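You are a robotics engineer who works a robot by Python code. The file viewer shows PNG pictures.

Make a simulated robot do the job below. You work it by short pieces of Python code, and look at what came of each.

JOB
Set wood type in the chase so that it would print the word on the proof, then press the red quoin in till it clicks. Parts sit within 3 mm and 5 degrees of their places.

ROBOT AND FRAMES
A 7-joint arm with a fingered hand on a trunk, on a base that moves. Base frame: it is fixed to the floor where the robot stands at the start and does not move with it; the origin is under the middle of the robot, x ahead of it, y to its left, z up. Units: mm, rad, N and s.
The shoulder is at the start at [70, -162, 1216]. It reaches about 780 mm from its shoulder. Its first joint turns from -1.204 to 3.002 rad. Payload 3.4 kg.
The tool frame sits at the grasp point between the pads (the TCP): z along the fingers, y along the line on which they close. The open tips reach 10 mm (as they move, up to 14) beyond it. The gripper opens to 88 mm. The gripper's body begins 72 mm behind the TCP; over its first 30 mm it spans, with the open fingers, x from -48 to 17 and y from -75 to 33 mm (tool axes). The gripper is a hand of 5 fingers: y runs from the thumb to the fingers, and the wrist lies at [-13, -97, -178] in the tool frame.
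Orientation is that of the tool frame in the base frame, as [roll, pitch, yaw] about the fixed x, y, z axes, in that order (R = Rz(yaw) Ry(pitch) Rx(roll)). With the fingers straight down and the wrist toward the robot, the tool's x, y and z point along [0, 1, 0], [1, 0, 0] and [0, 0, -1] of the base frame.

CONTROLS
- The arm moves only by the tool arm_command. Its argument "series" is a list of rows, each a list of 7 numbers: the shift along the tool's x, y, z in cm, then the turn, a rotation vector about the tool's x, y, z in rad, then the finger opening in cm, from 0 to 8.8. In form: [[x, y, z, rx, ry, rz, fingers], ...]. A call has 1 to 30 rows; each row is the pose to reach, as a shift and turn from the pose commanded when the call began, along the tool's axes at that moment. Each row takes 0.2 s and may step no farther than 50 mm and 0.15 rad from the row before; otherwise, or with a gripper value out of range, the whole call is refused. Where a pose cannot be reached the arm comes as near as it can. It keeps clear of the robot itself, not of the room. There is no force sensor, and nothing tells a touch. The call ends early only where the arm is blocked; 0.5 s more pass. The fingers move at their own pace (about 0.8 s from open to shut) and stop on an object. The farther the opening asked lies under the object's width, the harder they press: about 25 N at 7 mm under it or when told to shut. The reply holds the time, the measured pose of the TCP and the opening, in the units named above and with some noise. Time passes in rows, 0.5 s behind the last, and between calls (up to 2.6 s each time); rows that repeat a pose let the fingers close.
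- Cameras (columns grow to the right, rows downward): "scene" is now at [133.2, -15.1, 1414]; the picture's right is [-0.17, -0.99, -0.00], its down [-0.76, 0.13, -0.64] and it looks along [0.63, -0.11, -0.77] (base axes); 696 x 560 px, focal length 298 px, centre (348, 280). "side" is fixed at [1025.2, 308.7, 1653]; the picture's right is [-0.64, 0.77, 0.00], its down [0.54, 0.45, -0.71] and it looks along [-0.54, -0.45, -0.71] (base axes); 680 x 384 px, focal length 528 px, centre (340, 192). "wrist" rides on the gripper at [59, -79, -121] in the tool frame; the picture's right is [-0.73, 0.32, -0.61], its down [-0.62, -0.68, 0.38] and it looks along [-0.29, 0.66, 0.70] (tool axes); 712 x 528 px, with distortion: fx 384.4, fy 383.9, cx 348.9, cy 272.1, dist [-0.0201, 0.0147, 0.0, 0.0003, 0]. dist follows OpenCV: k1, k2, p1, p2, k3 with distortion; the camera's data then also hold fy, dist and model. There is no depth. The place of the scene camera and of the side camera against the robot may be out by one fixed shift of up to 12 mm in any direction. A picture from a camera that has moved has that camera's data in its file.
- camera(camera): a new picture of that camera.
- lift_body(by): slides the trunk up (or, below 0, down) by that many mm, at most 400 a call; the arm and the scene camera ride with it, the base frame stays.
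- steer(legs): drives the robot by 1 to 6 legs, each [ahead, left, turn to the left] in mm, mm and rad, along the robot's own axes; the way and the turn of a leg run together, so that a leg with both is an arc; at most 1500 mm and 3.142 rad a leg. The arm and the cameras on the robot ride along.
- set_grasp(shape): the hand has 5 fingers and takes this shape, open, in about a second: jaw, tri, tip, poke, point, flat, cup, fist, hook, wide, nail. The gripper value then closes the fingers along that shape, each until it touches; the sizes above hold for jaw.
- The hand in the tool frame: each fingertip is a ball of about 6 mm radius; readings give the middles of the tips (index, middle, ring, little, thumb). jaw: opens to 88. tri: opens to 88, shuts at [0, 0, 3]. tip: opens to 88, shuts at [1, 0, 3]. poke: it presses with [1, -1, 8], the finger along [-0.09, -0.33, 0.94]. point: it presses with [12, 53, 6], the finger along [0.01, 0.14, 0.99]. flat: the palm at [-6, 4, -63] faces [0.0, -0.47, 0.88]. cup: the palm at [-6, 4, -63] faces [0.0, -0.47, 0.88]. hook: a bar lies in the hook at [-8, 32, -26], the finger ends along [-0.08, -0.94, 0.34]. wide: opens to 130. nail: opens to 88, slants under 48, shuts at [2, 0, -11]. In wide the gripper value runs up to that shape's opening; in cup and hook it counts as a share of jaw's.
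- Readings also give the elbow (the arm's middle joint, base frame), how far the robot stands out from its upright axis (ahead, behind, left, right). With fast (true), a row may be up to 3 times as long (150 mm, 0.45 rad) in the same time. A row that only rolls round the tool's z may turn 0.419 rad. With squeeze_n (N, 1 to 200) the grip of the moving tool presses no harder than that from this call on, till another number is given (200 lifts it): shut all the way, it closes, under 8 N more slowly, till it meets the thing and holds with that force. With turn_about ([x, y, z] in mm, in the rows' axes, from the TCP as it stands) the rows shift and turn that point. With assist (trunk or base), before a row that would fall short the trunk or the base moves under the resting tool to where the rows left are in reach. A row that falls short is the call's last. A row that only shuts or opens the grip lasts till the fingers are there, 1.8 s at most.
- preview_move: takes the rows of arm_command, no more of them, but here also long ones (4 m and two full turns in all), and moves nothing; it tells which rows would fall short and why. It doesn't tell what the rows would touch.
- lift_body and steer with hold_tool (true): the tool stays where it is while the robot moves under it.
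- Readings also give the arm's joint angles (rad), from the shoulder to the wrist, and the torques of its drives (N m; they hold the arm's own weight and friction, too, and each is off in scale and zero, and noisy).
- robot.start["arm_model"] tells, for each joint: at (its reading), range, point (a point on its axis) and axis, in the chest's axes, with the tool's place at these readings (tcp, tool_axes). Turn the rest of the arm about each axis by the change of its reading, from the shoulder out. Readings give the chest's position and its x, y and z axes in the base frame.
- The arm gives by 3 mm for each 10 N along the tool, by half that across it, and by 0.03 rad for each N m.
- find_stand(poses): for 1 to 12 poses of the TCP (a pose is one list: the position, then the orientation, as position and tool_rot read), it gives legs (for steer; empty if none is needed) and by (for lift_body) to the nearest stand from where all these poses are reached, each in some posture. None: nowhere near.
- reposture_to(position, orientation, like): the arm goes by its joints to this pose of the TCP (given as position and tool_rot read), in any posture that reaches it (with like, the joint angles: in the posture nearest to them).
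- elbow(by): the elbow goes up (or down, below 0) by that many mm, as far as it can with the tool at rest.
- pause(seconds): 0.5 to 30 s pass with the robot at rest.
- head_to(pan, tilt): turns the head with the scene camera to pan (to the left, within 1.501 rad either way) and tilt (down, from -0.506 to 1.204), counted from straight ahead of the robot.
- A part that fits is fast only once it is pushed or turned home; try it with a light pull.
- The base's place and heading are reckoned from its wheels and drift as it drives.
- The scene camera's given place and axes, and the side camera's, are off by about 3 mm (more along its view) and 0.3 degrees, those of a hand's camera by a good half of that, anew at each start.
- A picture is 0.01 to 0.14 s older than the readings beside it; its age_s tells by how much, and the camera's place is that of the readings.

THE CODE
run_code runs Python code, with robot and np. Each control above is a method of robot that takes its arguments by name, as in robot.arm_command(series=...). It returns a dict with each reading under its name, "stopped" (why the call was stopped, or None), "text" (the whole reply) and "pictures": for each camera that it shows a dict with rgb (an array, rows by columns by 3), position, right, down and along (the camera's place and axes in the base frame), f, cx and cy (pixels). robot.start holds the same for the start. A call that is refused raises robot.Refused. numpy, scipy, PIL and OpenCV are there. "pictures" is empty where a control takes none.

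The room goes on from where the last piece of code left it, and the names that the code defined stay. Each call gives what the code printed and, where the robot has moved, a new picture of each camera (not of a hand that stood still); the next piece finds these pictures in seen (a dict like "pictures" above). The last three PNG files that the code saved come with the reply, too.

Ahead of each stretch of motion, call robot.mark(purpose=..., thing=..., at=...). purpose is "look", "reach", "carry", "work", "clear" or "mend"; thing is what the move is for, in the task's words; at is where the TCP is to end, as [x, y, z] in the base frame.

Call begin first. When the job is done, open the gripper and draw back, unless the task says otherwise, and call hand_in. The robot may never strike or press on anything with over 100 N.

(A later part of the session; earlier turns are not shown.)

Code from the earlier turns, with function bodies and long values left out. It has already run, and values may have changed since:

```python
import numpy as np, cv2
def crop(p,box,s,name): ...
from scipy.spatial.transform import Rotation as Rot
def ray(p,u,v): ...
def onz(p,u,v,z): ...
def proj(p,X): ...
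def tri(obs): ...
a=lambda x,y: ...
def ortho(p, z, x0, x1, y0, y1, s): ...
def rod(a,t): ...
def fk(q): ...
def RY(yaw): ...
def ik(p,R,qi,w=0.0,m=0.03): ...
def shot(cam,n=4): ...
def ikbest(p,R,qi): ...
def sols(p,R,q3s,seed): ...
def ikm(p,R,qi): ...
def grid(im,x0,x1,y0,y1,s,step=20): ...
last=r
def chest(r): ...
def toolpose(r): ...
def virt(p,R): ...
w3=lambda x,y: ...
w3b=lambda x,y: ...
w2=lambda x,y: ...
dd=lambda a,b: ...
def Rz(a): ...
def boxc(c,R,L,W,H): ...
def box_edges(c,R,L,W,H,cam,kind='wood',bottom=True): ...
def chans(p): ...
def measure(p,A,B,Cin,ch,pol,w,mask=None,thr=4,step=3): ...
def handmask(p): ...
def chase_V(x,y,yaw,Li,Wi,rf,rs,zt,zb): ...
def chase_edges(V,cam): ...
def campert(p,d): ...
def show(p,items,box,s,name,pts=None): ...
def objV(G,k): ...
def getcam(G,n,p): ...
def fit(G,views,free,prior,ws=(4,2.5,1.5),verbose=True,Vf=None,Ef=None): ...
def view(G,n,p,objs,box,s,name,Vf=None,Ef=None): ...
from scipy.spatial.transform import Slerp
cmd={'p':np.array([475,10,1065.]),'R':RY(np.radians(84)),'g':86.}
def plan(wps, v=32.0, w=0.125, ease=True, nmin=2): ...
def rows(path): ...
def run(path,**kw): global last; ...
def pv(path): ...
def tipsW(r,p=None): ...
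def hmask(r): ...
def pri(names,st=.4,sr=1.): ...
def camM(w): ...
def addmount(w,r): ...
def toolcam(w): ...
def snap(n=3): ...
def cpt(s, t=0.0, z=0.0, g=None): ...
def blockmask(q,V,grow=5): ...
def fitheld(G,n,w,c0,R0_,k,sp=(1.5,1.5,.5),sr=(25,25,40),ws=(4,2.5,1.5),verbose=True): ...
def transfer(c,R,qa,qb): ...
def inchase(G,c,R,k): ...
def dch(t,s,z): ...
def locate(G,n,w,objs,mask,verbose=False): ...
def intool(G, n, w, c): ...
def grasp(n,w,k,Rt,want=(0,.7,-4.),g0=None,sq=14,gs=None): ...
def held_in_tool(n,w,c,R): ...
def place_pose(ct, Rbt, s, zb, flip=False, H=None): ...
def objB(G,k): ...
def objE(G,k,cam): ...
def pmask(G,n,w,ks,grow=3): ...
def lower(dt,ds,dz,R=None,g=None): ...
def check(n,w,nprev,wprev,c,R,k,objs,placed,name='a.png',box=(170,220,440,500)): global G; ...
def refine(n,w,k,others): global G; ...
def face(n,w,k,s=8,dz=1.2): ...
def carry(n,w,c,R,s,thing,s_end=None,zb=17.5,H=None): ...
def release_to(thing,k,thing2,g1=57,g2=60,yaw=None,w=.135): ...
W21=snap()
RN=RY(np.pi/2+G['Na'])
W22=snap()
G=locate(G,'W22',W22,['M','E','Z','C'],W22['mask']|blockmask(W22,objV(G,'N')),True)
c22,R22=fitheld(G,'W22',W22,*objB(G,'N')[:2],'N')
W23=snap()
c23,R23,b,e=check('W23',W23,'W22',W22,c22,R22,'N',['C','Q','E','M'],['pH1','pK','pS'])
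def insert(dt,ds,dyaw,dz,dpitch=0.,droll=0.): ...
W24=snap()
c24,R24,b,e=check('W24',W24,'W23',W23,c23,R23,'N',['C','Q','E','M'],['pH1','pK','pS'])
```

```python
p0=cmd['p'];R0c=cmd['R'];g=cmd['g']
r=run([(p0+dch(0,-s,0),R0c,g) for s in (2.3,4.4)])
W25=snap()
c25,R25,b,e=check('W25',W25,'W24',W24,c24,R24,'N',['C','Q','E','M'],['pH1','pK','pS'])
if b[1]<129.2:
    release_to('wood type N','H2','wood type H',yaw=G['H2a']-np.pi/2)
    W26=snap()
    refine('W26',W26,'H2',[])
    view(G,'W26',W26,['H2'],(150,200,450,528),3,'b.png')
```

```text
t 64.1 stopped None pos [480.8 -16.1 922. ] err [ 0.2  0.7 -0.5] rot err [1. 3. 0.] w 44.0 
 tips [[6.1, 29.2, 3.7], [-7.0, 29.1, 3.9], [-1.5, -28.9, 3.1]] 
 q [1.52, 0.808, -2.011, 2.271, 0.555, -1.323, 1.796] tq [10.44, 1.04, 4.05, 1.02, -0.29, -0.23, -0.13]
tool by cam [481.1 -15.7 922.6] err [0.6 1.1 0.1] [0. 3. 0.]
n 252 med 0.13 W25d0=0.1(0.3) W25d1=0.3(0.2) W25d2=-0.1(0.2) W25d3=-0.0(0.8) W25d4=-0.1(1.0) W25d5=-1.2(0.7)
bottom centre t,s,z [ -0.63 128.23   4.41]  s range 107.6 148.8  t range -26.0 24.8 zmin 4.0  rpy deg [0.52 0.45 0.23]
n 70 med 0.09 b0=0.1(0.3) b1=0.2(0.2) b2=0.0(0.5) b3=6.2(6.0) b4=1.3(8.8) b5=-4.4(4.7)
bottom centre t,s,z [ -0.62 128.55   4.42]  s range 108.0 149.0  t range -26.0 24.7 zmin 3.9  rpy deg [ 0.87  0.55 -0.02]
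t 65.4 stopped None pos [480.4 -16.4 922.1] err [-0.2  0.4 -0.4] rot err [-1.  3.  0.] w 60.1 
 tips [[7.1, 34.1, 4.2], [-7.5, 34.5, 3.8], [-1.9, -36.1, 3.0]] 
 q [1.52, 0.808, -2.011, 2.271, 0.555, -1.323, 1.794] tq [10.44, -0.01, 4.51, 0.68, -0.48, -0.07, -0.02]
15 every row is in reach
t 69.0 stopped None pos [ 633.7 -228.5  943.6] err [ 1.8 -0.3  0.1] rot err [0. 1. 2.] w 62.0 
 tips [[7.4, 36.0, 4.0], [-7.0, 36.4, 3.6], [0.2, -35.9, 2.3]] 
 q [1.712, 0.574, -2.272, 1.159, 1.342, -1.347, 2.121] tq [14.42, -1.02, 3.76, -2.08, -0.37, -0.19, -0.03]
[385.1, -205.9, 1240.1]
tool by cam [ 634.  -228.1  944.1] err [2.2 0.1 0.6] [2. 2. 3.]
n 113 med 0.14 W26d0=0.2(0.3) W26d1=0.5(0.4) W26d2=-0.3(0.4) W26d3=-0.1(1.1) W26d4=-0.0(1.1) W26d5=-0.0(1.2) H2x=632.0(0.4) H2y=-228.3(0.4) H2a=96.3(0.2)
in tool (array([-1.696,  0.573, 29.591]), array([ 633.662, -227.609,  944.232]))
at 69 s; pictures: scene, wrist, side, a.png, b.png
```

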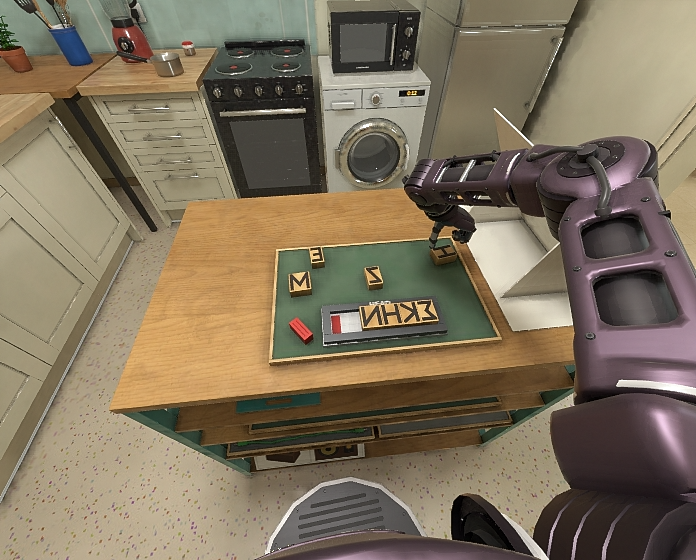

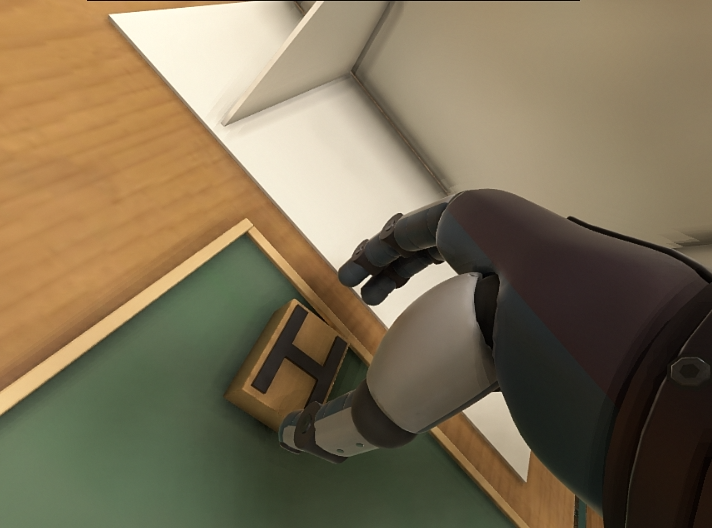

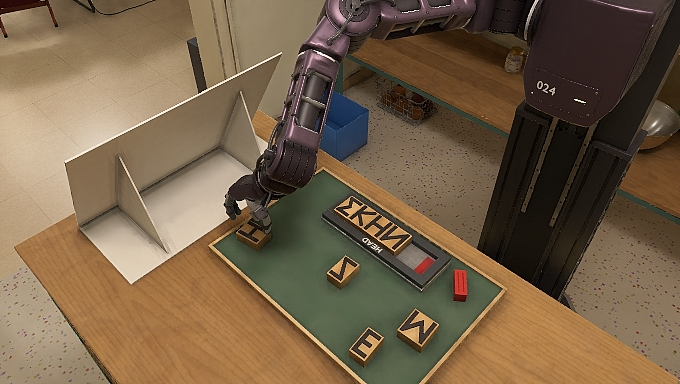

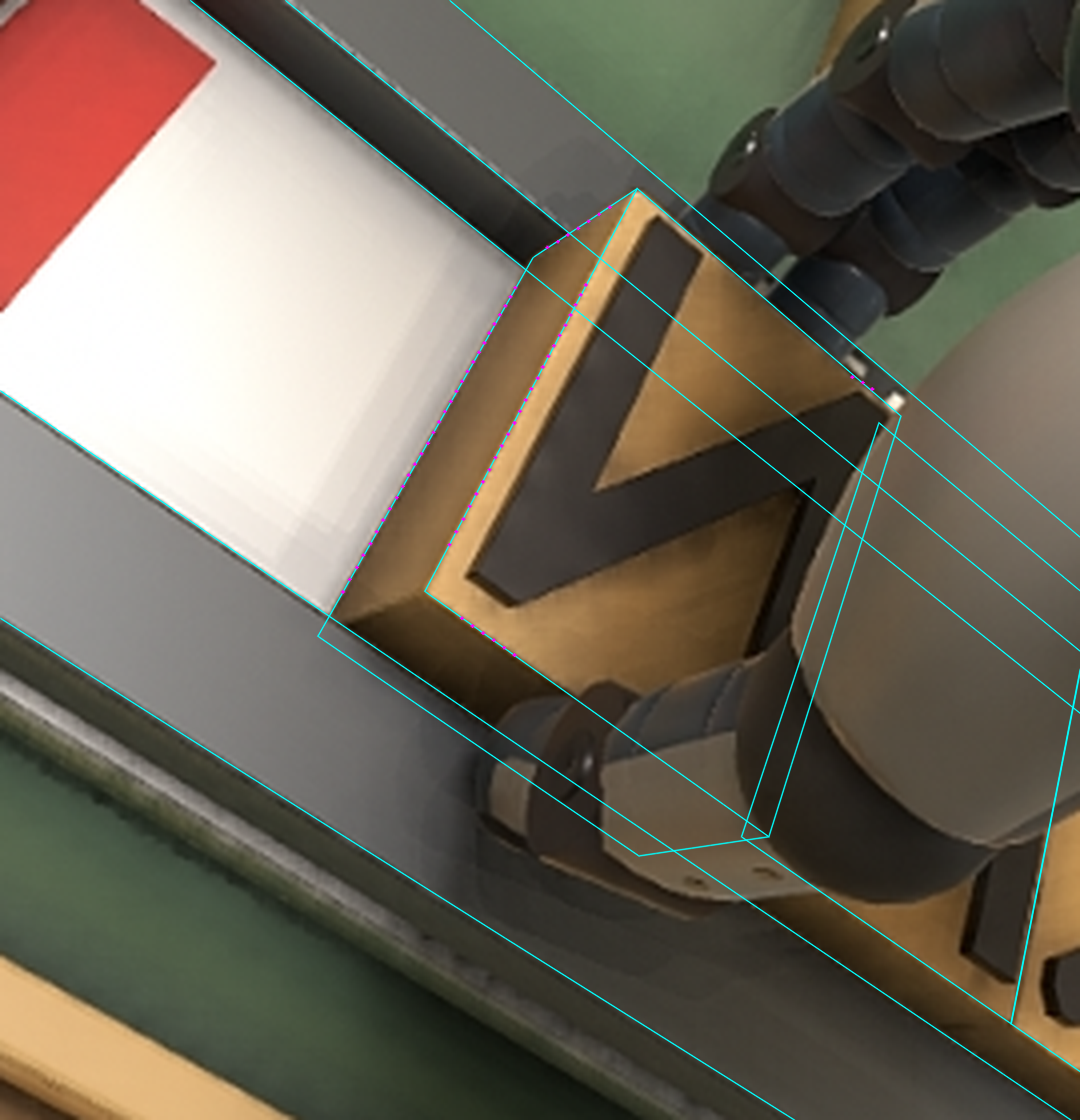

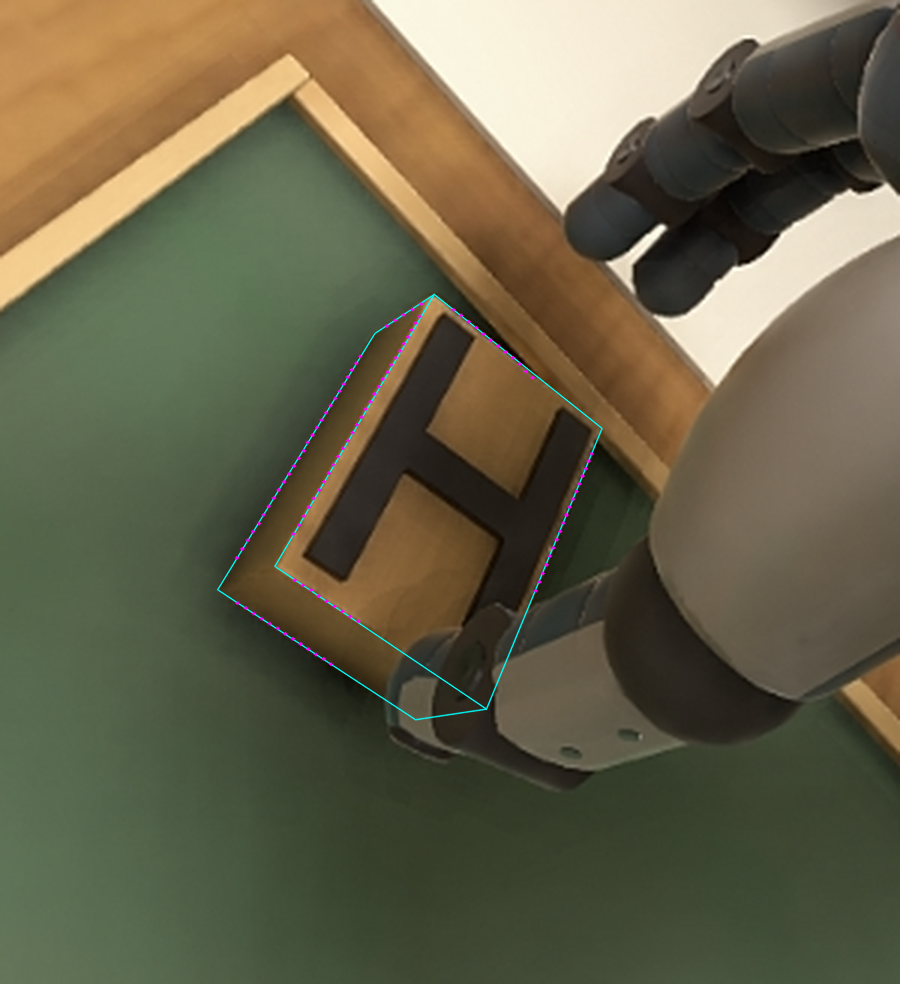

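```python
G['H2a']-=np.pi
RH2=RY(np.pi/2+G['H2a'])
grasp('W26',W26,'H2',RH2,want=(0,.6,-2.2))
W27=snap()
c27,R27=fitheld(G,'W27',W27,*objB(G,'H2')[:2],'H2',sp=(2,2,1));print(intool(G,'W27',W27,c27)[0])
fitheld.draw((200,220,440,470),4,'a.png',())
```

```text
grasp at [ 630.128 -228.287  911.711]
t 71.4 stopped None pos [ 631.8 -227.3  912.4] err [1.7 1.  0.7] rot err [ 1.  4. -1.] w 44.4 
 tips [[7.2, 28.0, 3.0], [-7.6, 28.7, 3.7], [0.6, -30.5, 3.3]] 
 q [1.634, 0.553, -2.264, 1.108, 1.321, -1.307, 2.143] tq [14.79, -0.18, 3.4, -2.01, -0.43, -0.24, -0.01]
tool by cam [ 631.5 -227.7  912.1] err [1.4 0.6 0.4] [ 0.  2. -0.]
n 66 med 0.07 b0=-1.2(0.2) b1=0.6(0.4) b2=-0.2(0.8) b3=4.7(5.9) b4=-10.9(7.2) b5=-18.9(5.5)
[-0.716 -0.076 -2.337]
at 71 s; pictures: scene, wrist, side, a.png
```

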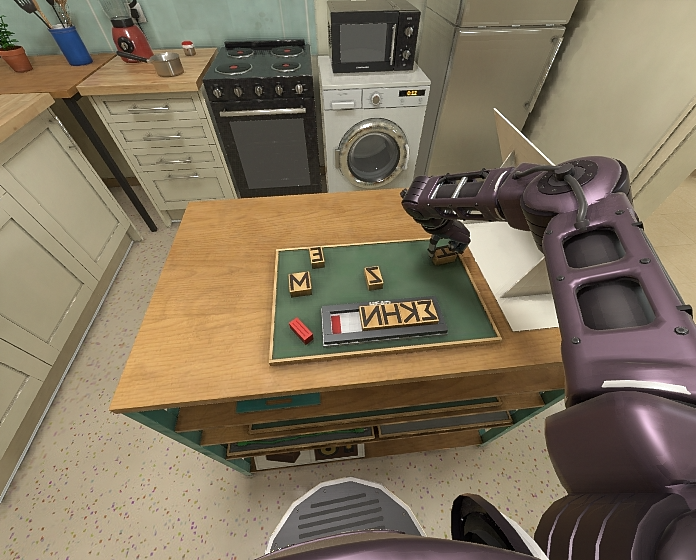

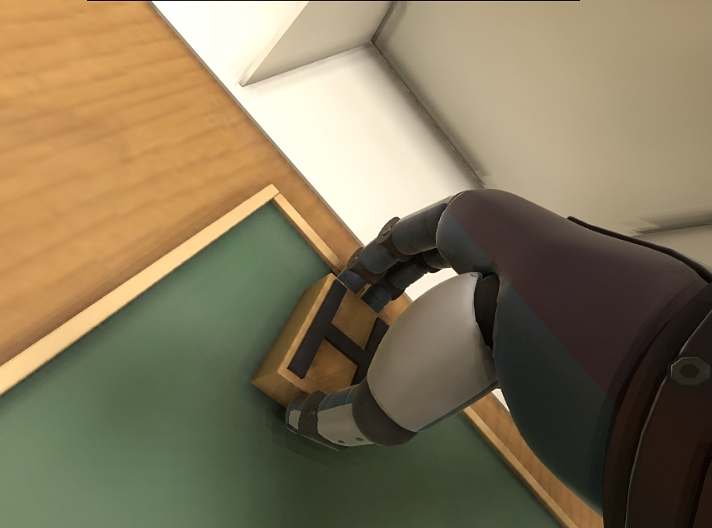

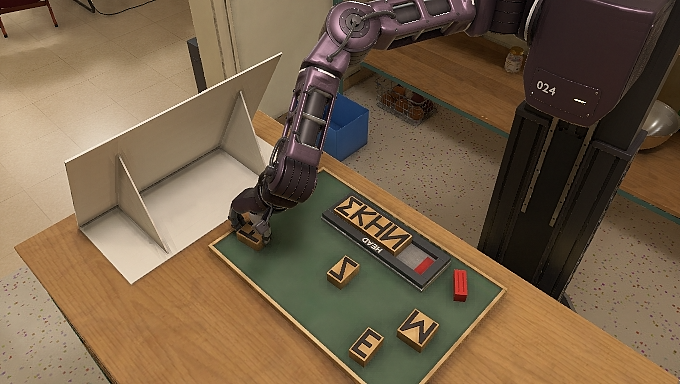

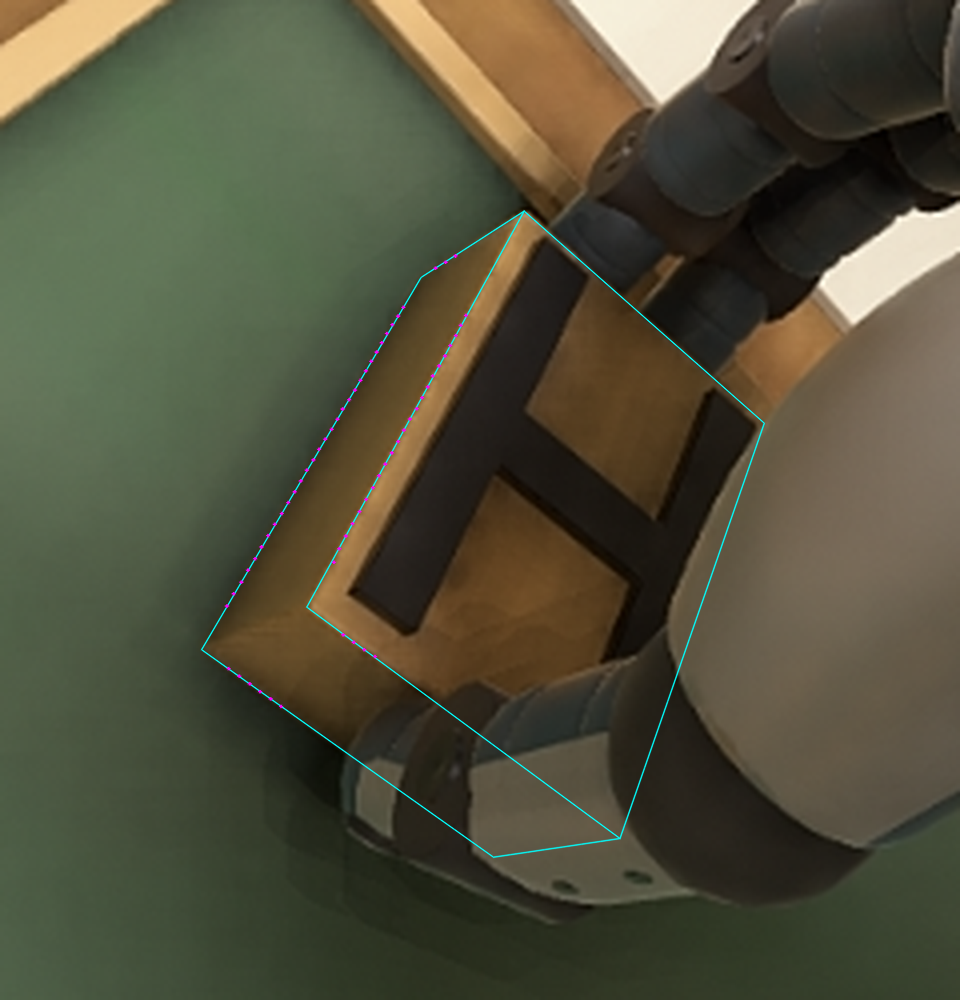

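```python
def carry(n,w,c,R,s,thing,s_end=None,zb=13.3,H=None):
    ct,Rbt=held_in_tool(n,w,c,R);tg,Rt=place_pose(ct,Rbt,s,zb,H=H);p0=cmd['p'];g=cmd['g'];R0_=cmd['R']
    u=(tg-p0)*[1,1,0];u/=np.linalg.norm(u);sl=Slerp([0,1],Rot.from_matrix(np.array([R0_,Rt])))
    a=p0+u*16;a[2]=955;b=tg-u*18;b[2]=960
    path=plan([(p0+[0,0,22],sl(.03).as_matrix(),g,14),(a,sl(.13).as_matrix(),g,24),(b,sl(.92).as_matrix(),g,32),(tg+[0,0,14],Rt,g,16),(tg,Rt,g,9)])
    e=place_pose(ct,Rbt,s_end or s,0,H=H)[0]
    robot.mark(purpose='carry',thing=thing,at=[float(x) for x in e])
    t=robot.preview_move(series=rows(path))['text'];print(len(path),t.split('\n')[0])
    if t.startswith('every row'): run(path)
carry('W27',W27,c27,R27,172.5,'wood type H',167.8)
W28=snap()
G.update(pNs=128.3,pNt=0.,pNa=0.)
c28,R28,b,e=check('W28',W28,'W27',W27,c27,R27,'H2',['C','Q','E','M'],['pN','pH1','pK','pS'])
```

```text
17 every row is in reach
t 75.2 stopped None pos [485.6  28.7 933.7] err [0.7 0.4 0.2] rot err [ 4.  3. -0.] w 43.3 
 tips [[6.8, 27.0, 2.7], [-7.1, 27.8, 2.8], [0.0, -31.3, 2.8]] 
 q [1.822, 0.506, -2.321, 2.236, 0.656, -1.187, 2.112] tq [11.39, -0.52, 4.07, -0.2, -0.47, -0.22, 0.0]
tool by cam [487.8  28.3 933.4] err [ 2.9  0.  -0. ] [3. 2. 0.]
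n 267 med 0.14 W28d0=-0.6(0.2) W28d1=0.5(0.2) W28d2=-1.3(0.2) W28d3=0.3(0.8) W28d4=-0.6(0.9) W28d5=0.1(0.6)
bottom centre t,s,z [  1.61 173.34  13.59]  s range 154.4 192.3  t range -23.7 27.0 zmin 13.1  rpy deg [0.99 0.33 0.02]
n 72 med 0.13 b0=-0.6(0.2) b1=-0.2(0.1) b2=0.3(0.4) b3=1.9(6.0) b4=-2.2(5.3) b5=11.9(5.2)
bottom centre t,s,z [  1.09 173.19  13.91]  s range 154.0 192.4  t range -24.5 26.7 zmin 13.5  rpy deg [1.11 0.21 0.7 ]
at 75 s; pictures: scene, wrist, side, a.png
```

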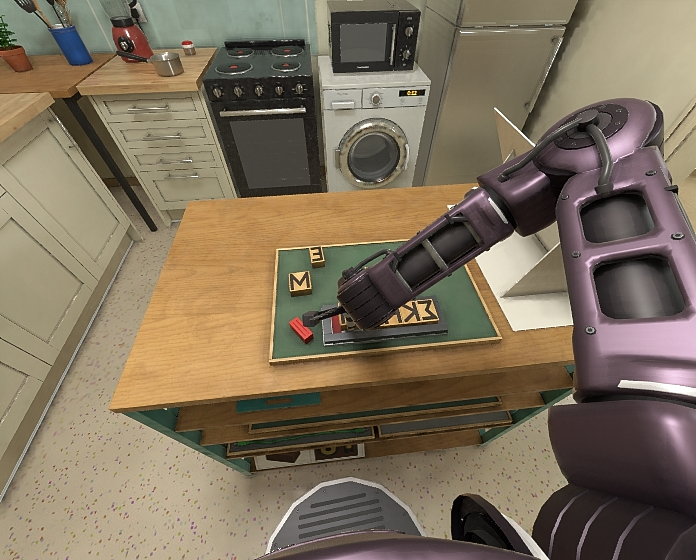

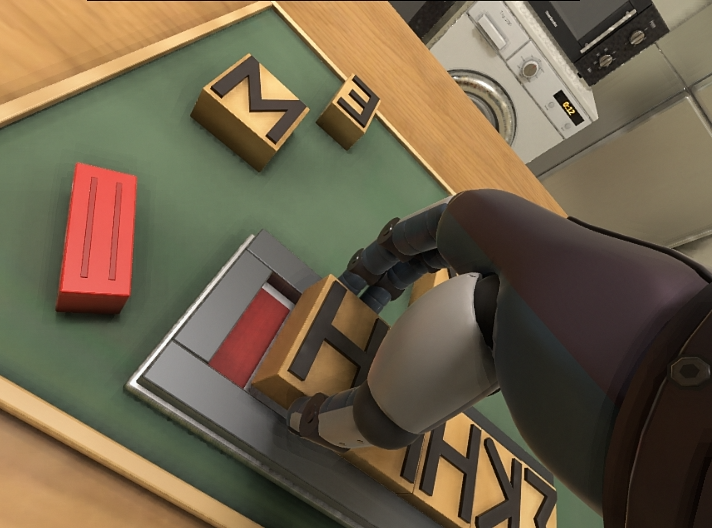

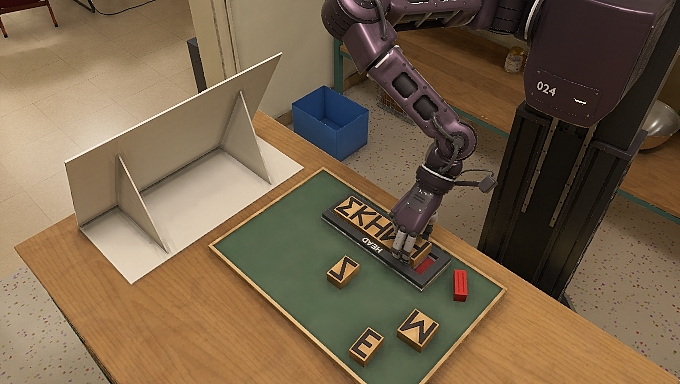

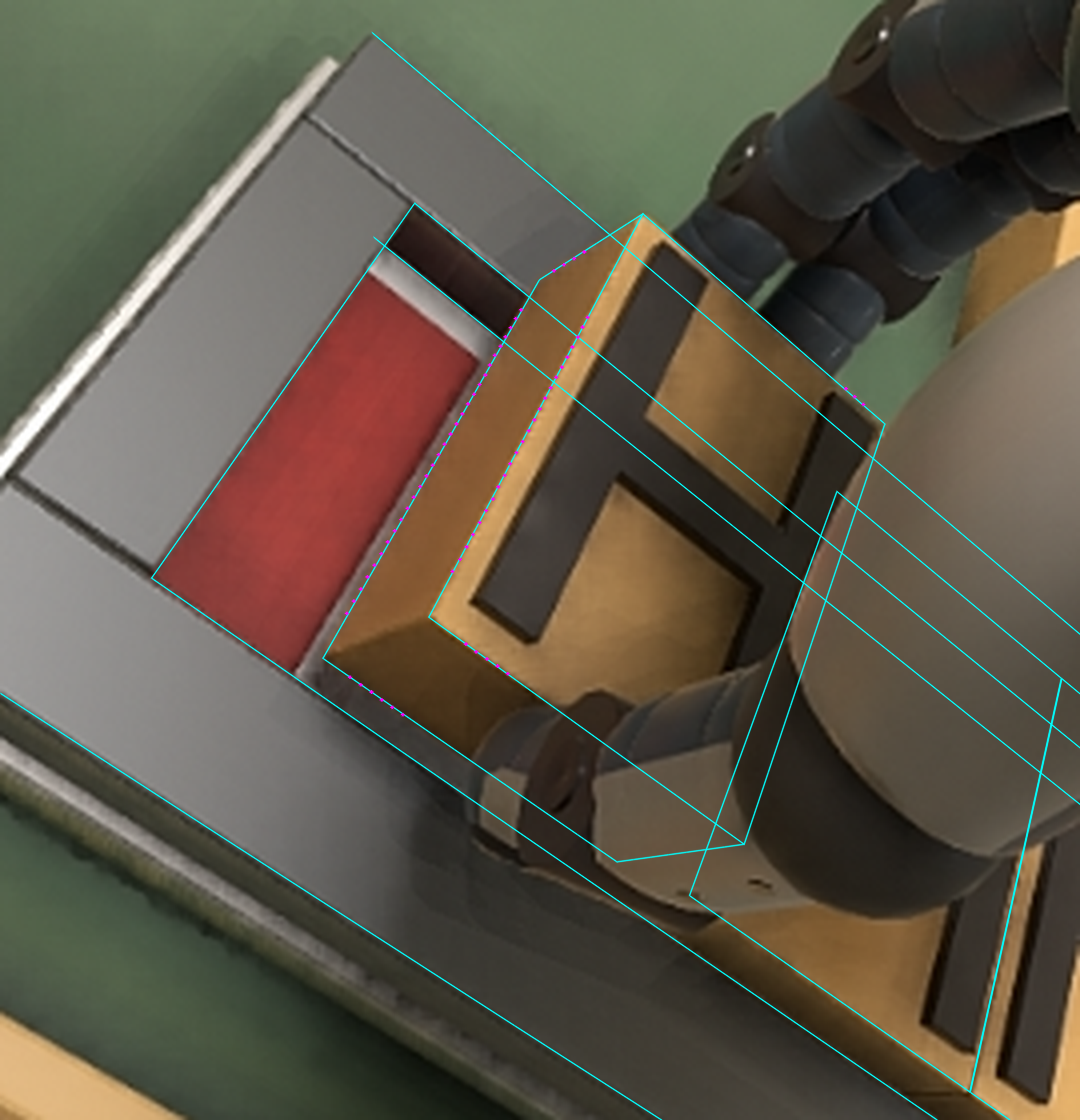

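```python
r=insert(-1.4,-.5,-.65,11.3,droll=-.9)
W29=snap()
c29,R29,b,e=check('W29',W29,'W28',W28,c28,R28,'H2',['C','Q','E','M'],['pN','pH1','pK','pS'])
```

```text
t 76.4 stopped None pos [484.8  29.1 926.6] err [1.3 1.2 4.4] rot err [4. 4. 2.] w 43.3 
 tips [[7.5, 27.8, 2.7], [-7.1, 27.8, 2.8], [0.0, -31.0, 1.2]] 
 q [1.798, 0.492, -2.321, 2.224, 0.651, -1.208, 2.119] tq [8.01, -0.86, 2.13, 0.35, 0.35, 0.31, -0.12]
tool by cam [485.3  28.  924.1] err [1.8 0.1 2. ] [6. 5. 1.]
n 288 med 0.16 W29d0=0.4(0.2) W29d1=-0.2(0.2) W29d2=-2.0(0.2) W29d3=1.6(0.8) W29d4=-0.3(0.9) W29d5=-1.9(0.7)
bottom centre t,s,z [ -0.99 172.39   5.95]  s range 153.4 191.4  t range -26.4 24.4 zmin 5.7  rpy deg [0.27 0.37 0.21]
n 62 med 0.14 b0=1.1(0.3) b1=-1.0(0.2) b2=0.2(0.4) b3=-2.7(6.5) b4=3.5(16.0) b5=16.2(6.1)
bottom centre t,s,z [  0.13 171.42   6.13]  s range 152.0 190.8  t range -25.6 25.8 zmin 5.8  rpy deg [0.1  0.57 1.14]
at 76 s; pictures: scene, wrist, side, a.png
```

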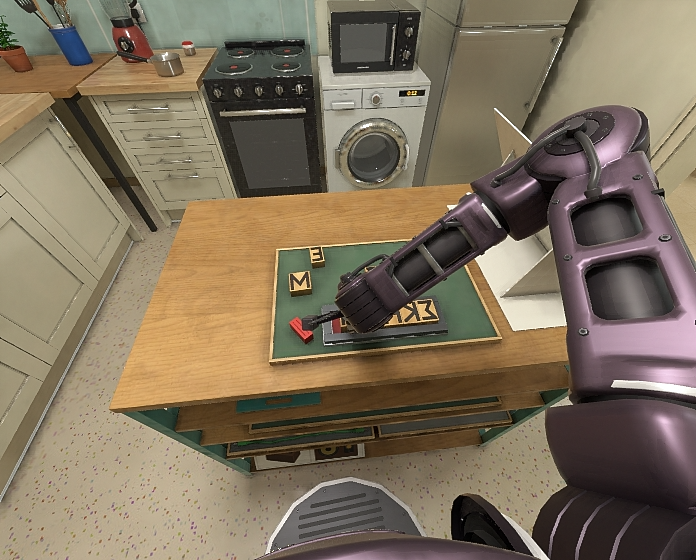

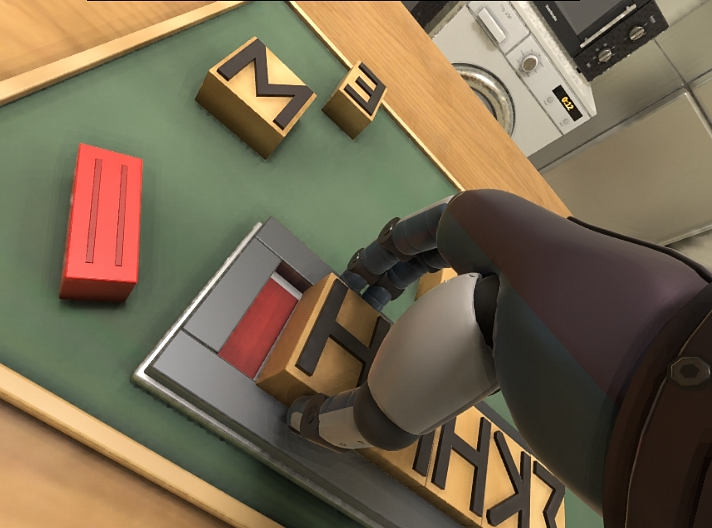

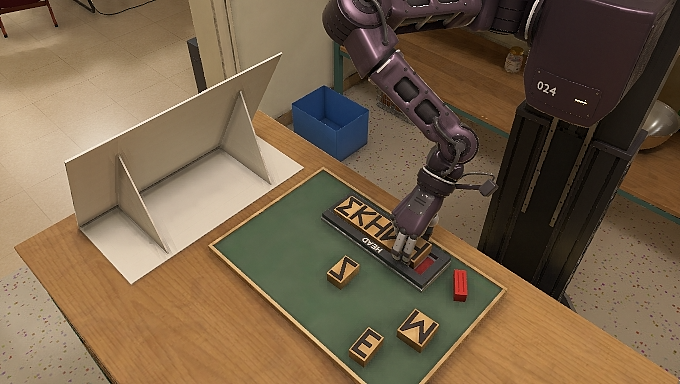

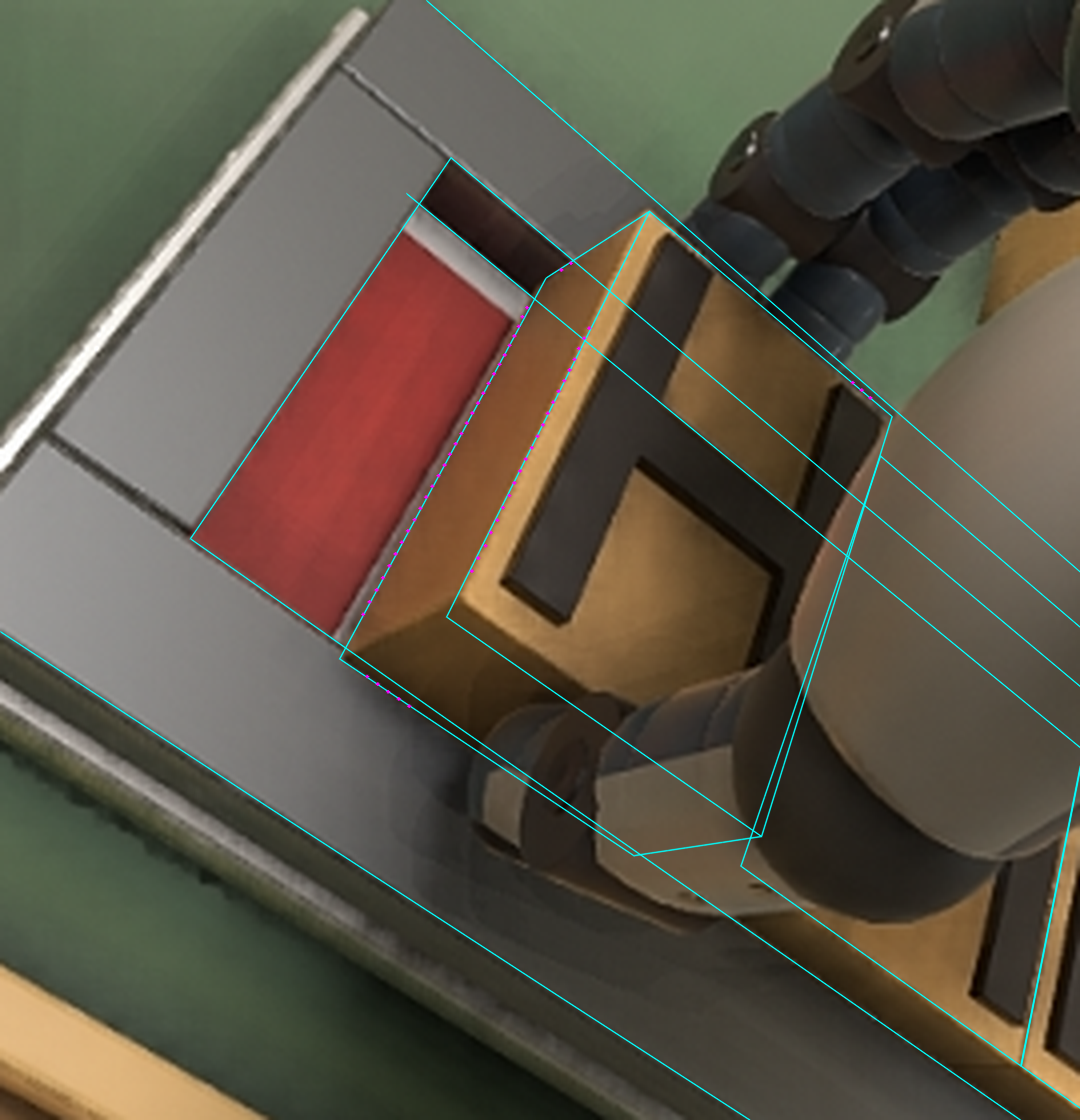

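```python
c1,R1=transfer(c28,R28,getcam(G,'W28',W28),getcam(G,'W29',W29))
piv=c1+R1@[25,0,-5];Rp=rod(dch(0,1,0),np.radians(5))
c1=piv+Rp@(c1-piv);R1=Rp@R1
c29,R29=fitheld(G,'W29',W29,c1,R1,'H2',sp=(2,2,1),sr=(40,60,40),ws=(5,3,1.5));inchase(G,c29,R29,'H2')
print(((boxc(c29,R29,G['L'],G['H2w'],G['H'])-cpt(0,0,G['czb']))@Rz(G['cyaw'])).round(1))
fitheld.draw((170,220,440,500),4,'a.png')
p,R=intool(G,'W29',W29,c29)[1:];print('tips',((p+np.array(last['fingertips'])@R.T-cpt(0,0,G['czb']))@Rz(G['cyaw'])).round(1)[[0,1,4]])
```

```text
n 69 med 0.13 b0=0.1(0.3) b1=0.2(0.2) b2=0.9(0.5) b3=-13.8(5.8) b4=-2.6(5.3) b5=-0.2(6.1)
bottom centre t,s,z [ -2.08 172.32   9.11]  s range 153.4 191.3  t range -27.4 23.2 zmin 6.7  rpy deg [-0.5   5.17  0.13]
[[ 24.9 191.5  27.1]
 [ 25.1 153.6  27.4]
 [-25.4 153.5  32. ]
 [-25.5 191.3  31.7]
 [ 23.1 191.3   6.7]
 [ 23.2 153.5   7. ]
 [-27.3 153.4  11.6]
 [-27.4 191.2  11.2]]
tips [[ 27.4 181.   21. ]
 [ 27.5 166.4  21. ]
 [-31.3 172.9  22.9]]
at 76 s; pictures: a.png
```

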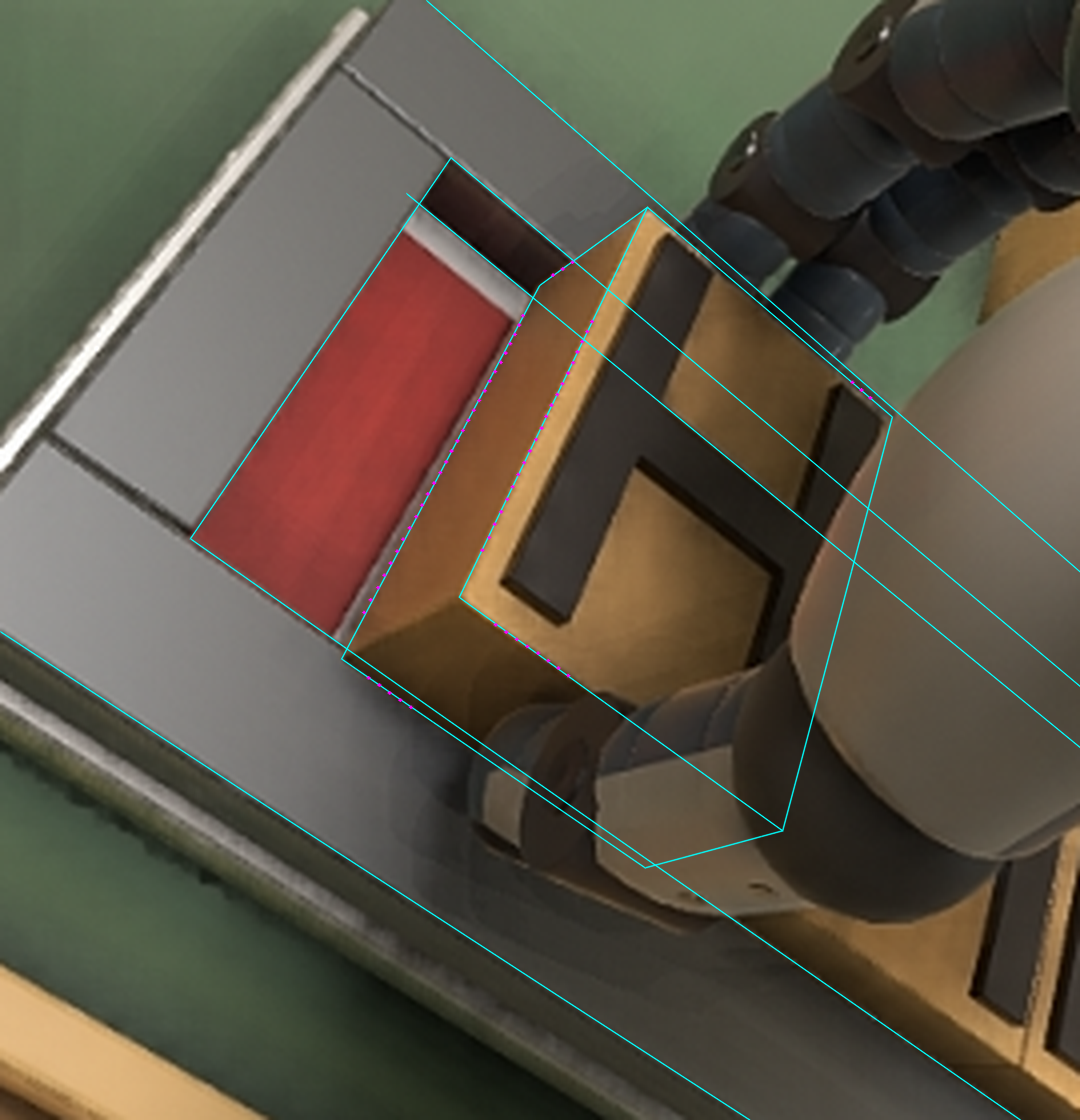

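```python
p0=cmd['p'];R0c=cmd['R'];g=cmd['g'];sax=dch(0,1,0)
robot.mark(purpose='mend',thing='wood type H',at=[float(x) for x in p0+dch(1,0,0)])
Rr=lambda d:rod(sax,np.radians(d))@R0c
r=run([(p0+dch(.3,0,3.2),R0c,g),(p0+dch(1.4,0,4.8),R0c,g),(p0+dch(2.9,0,4.8),R0c,g),(p0+dch(2.9,0,3.2),R0c,g),(p0+dch(2.4,0,1.6),Rr(-1.2),g),(p0+dch(1.6,0,.4),Rr(-3),g),(p0+dch(1.1,0,-.3),Rr(-4.2),g)])
W30=snap()
c30,R30,b,e=check('W30',W30,'W29',W29,c29,R29,'H2',['C','Q','E','M'],['pN','pH1','pK','pS'])
```

```text
t 78.3 stopped None pos [484.4  27.5 923.1] err [-0.2 -0.3  1.2] rot err [1. 1. 3.] w 43.3 
 tips [[7.0, 26.9, 3.0], [-7.1, 27.8, 2.8], [0.0, -31.0, 1.2]] 
 q [1.772, 0.48, -2.337, 2.257, 0.543, -1.292, 2.189] tq [10.95, -0.62, 3.17, 0.47, -0.16, -0.24, -0.07]
tool by cam [484.1  28.4 923.1] err [-0.5  0.6  1.2] [ 2. -0.  2.]
n 290 med 0.16 W30d0=0.6(0.2) W30d1=-0.9(0.1) W30d2=0.8(0.2) W30d3=0.2(0.8) W30d4=-0.7(0.9) W30d5=-0.5(0.7)
bottom centre t,s,z [  0.02 172.07   6.44]  s range 153.1 191.0  t range -25.4 25.4 zmin 5.9  rpy deg [-0.63  0.69  0.09]
n 59 med 0.31 b0=1.3(0.3) b1=0.3(0.2) b2=-0.3(0.5) b3=-22.6(7.7) b4=30.3(15.7) b5=-12.6(5.9)
bottom centre t,s,z [  0.69 171.93   6.17]  s range 152.7 191.1  t range -24.8 26.2 zmin 4.5  rpy deg [-2.05  2.33 -0.66]
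at 78 s; pictures: scene, wrist, side, a.png
```

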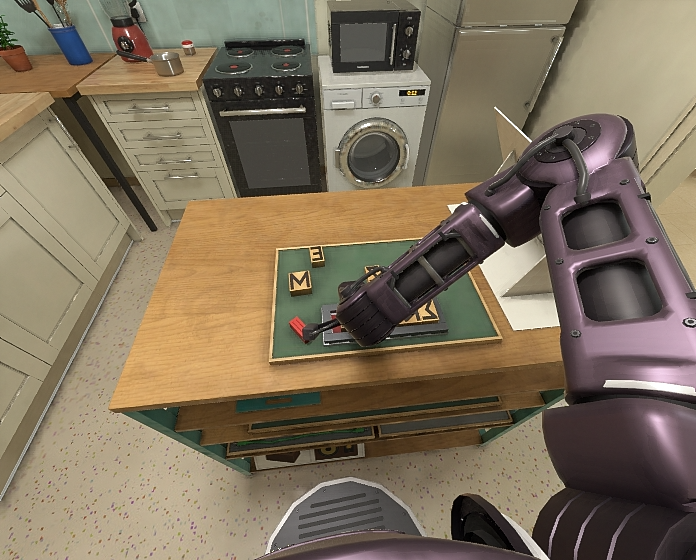

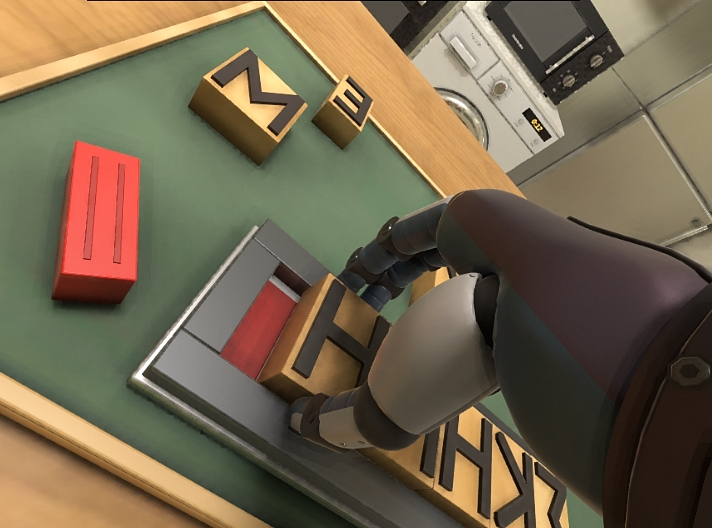

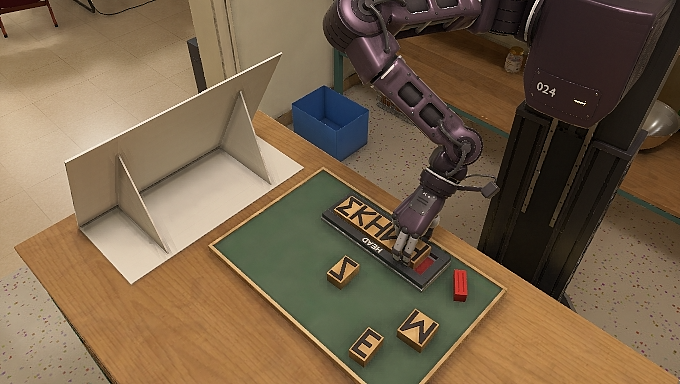

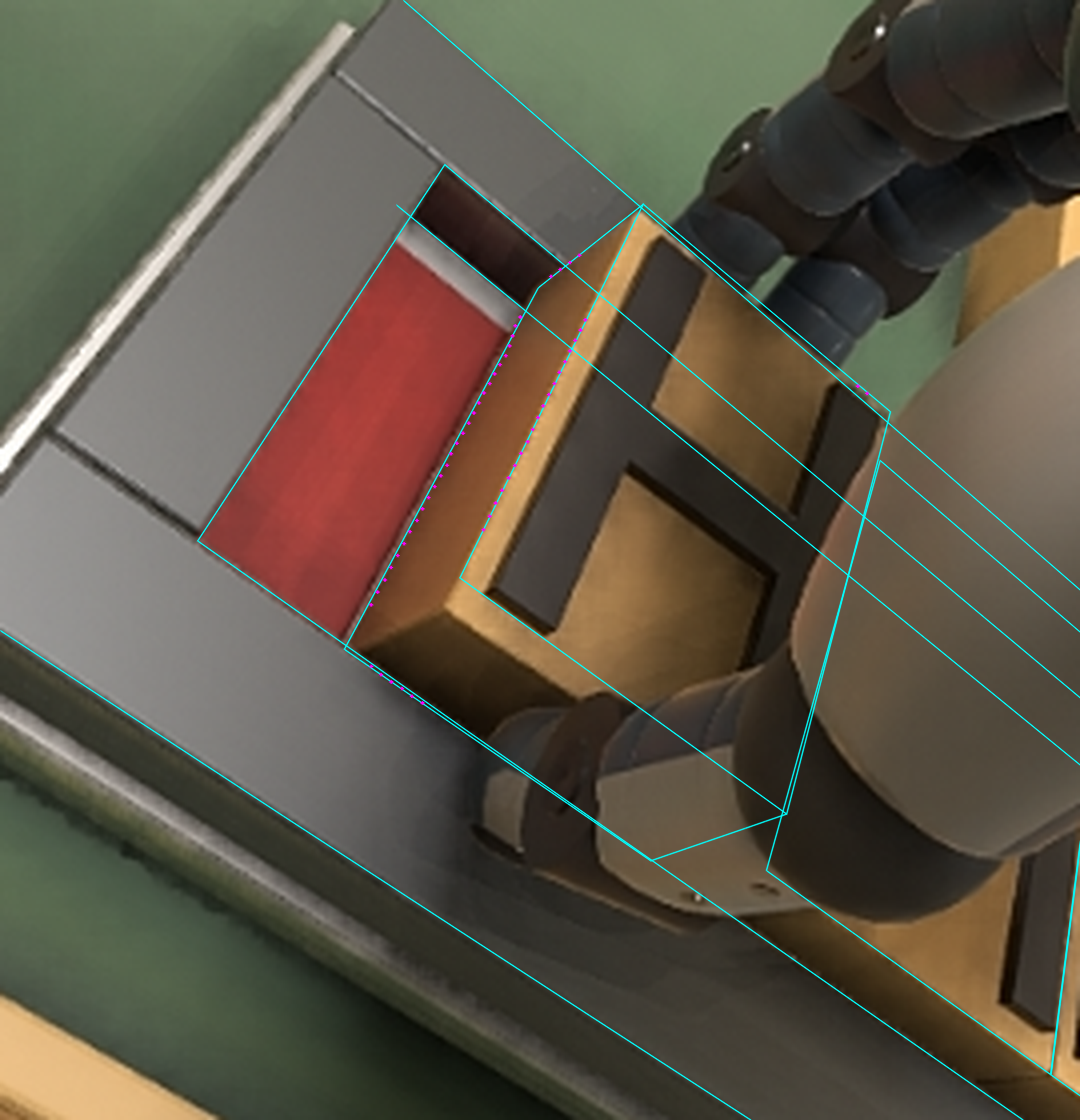

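```python
_box_edges=box_edges
NOBOT=[False]
def box_edges(c,R,L,W,H,cam,kind='wood',bottom=True):
    E=_box_edges(c,R,L,W,H,cam,kind,bottom)
    return [e for e in E if e[0]<4 and e[1]<4] if NOBOT[0] else E
c1,R1=transfer(c29,R29,getcam(G,'W29',W29),getcam(G,'W30',W30))
piv=c1+R1@[25,0,-5];Rp=rod(dch(0,1,0),np.radians(-2.3));c1=piv+Rp@(c1-piv);R1=Rp@R1
NOBOT[0]=True
c30,R30=fitheld(G,'W30',W30,c1,R1,'H2',sp=(2,2,.7),sr=(15,25,30),ws=(5,3,1.5));b,e=inchase(G,c30,R30,'H2')
NOBOT[0]=False
fitheld.draw((170,220,440,500),4,'a.png')
```

```text
n 30 med 0.08 b0=0.1(0.5) b1=0.3(0.3) b2=0.0(0.6) b3=-2.0(14.3) b4=-0.7(11.5) b5=16.1(9.4)
bottom centre t,s,z [  0.72 172.35   5.46]  s range 153.0 191.7  t range -24.9 26.4 zmin 4.5  rpy deg [-0.75 -1.65  1.02]
at 78 s; pictures: a.png
```

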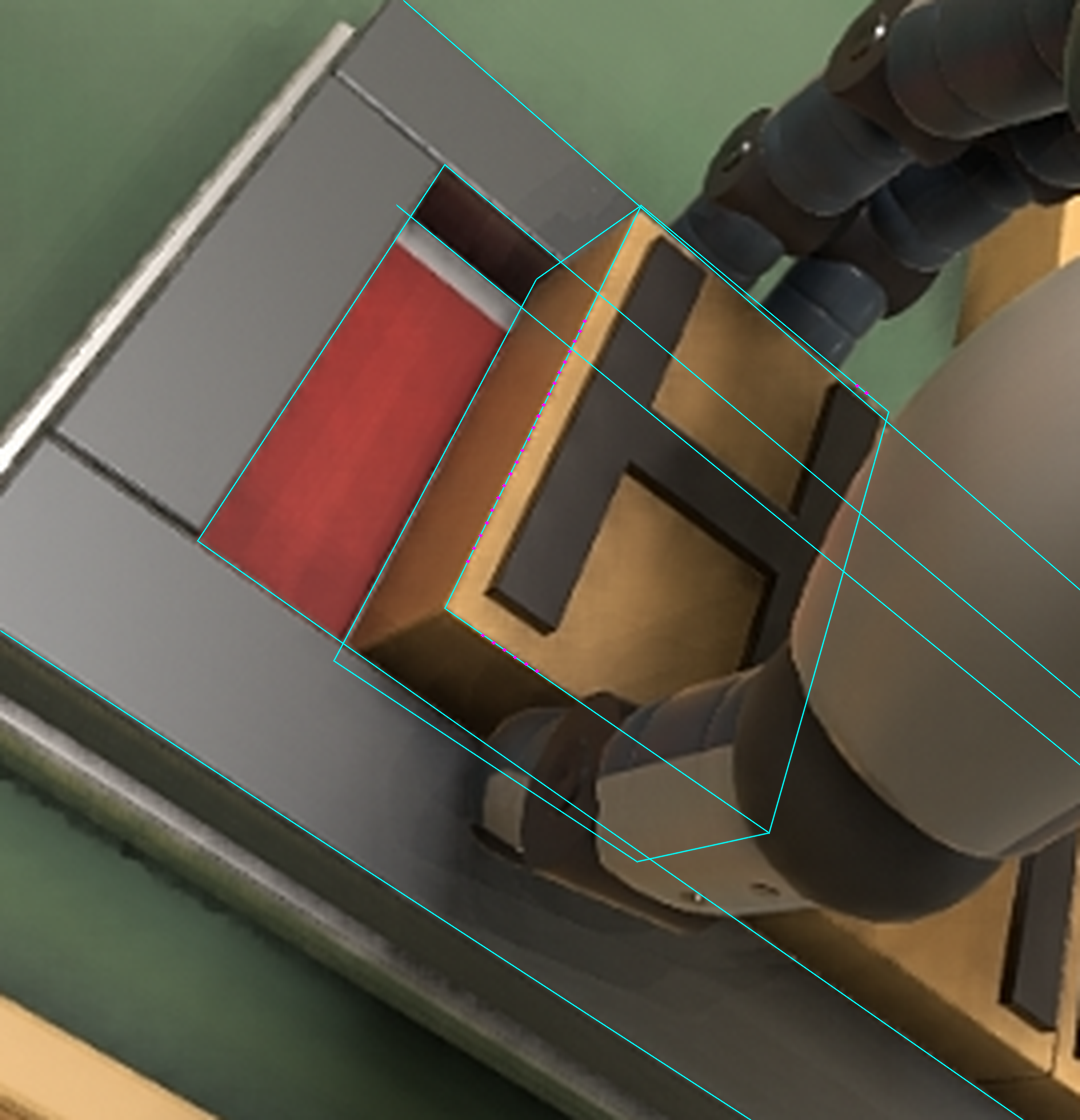

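```python
p0=cmd['p'];R0c=cmd['R'];g=cmd['g']
robot.mark(purpose='carry',thing='wood type H',at=[float(x) for x in p0+dch(0,-5.6,0)])
Rr=lambda d:rod(sax,np.radians(d))@R0c
r=run([(p0+dch(0,-2,0),Rr(1),g),(p0+dch(0,-4.2,-.2),Rr(1.6),g),(p0+dch(0,-5.7,-.2),Rr(1.6),g)])
W31=snap()
NOBOT[0]=True
c31,R31,b,e=check('W31',W31,'W30',W30,c30,R30,'H2',['C','Q','E','M'],['pN','pH1','pK','pS'],box=(120,210,580,528))
NOBOT[0]=False
```

```text
t 79.1 stopped None pos [484.   24.1 922.5] err [-0.2  2.   0.8] rot err [-2.  1.  3.] w 43.8 
 tips [[7.0, 26.9, 3.0], [-7.1, 27.8, 2.8], [-0.2, -31.1, 3.2]] 
 q [1.782, 0.497, -2.339, 2.25, 0.571, -1.257, 2.161] tq [10.96, 0.45, 2.99, 0.34, -0.17, -0.48, -0.04]
tool by cam [485.3  22.9 923.3] err [1.1 0.8 1.6] [-1.  1.  3.]
n 197 med 0.15 W31d0=-1.1(0.2) W31d1=0.1(0.2) W31d2=-0.2(0.2) W31d3=0.3(0.8) W31d4=-0.7(0.9) W31d5=-0.3(0.7)
bottom centre t,s,z [  0.1  167.77   4.85]  s range 148.4 187.1  t range -25.6 25.8 zmin 4.6  rpy deg [-0.9  -0.01  1.04]
n 31 med 0.07 b0=-0.2(0.3) b1=0.4(0.3) b2=-0.0(0.5) b3=-1.5(22.0) b4=-0.4(13.0) b5=-9.7(9.9)
bottom centre t,s,z [ -0.1  168.08   4.82]  s range 149.0 187.2  t range -25.6 25.4 zmin 4.5  rpy deg [-0.98 -0.03  0.48]
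at 79 s; pictures: scene, wrist, side, a.png
```

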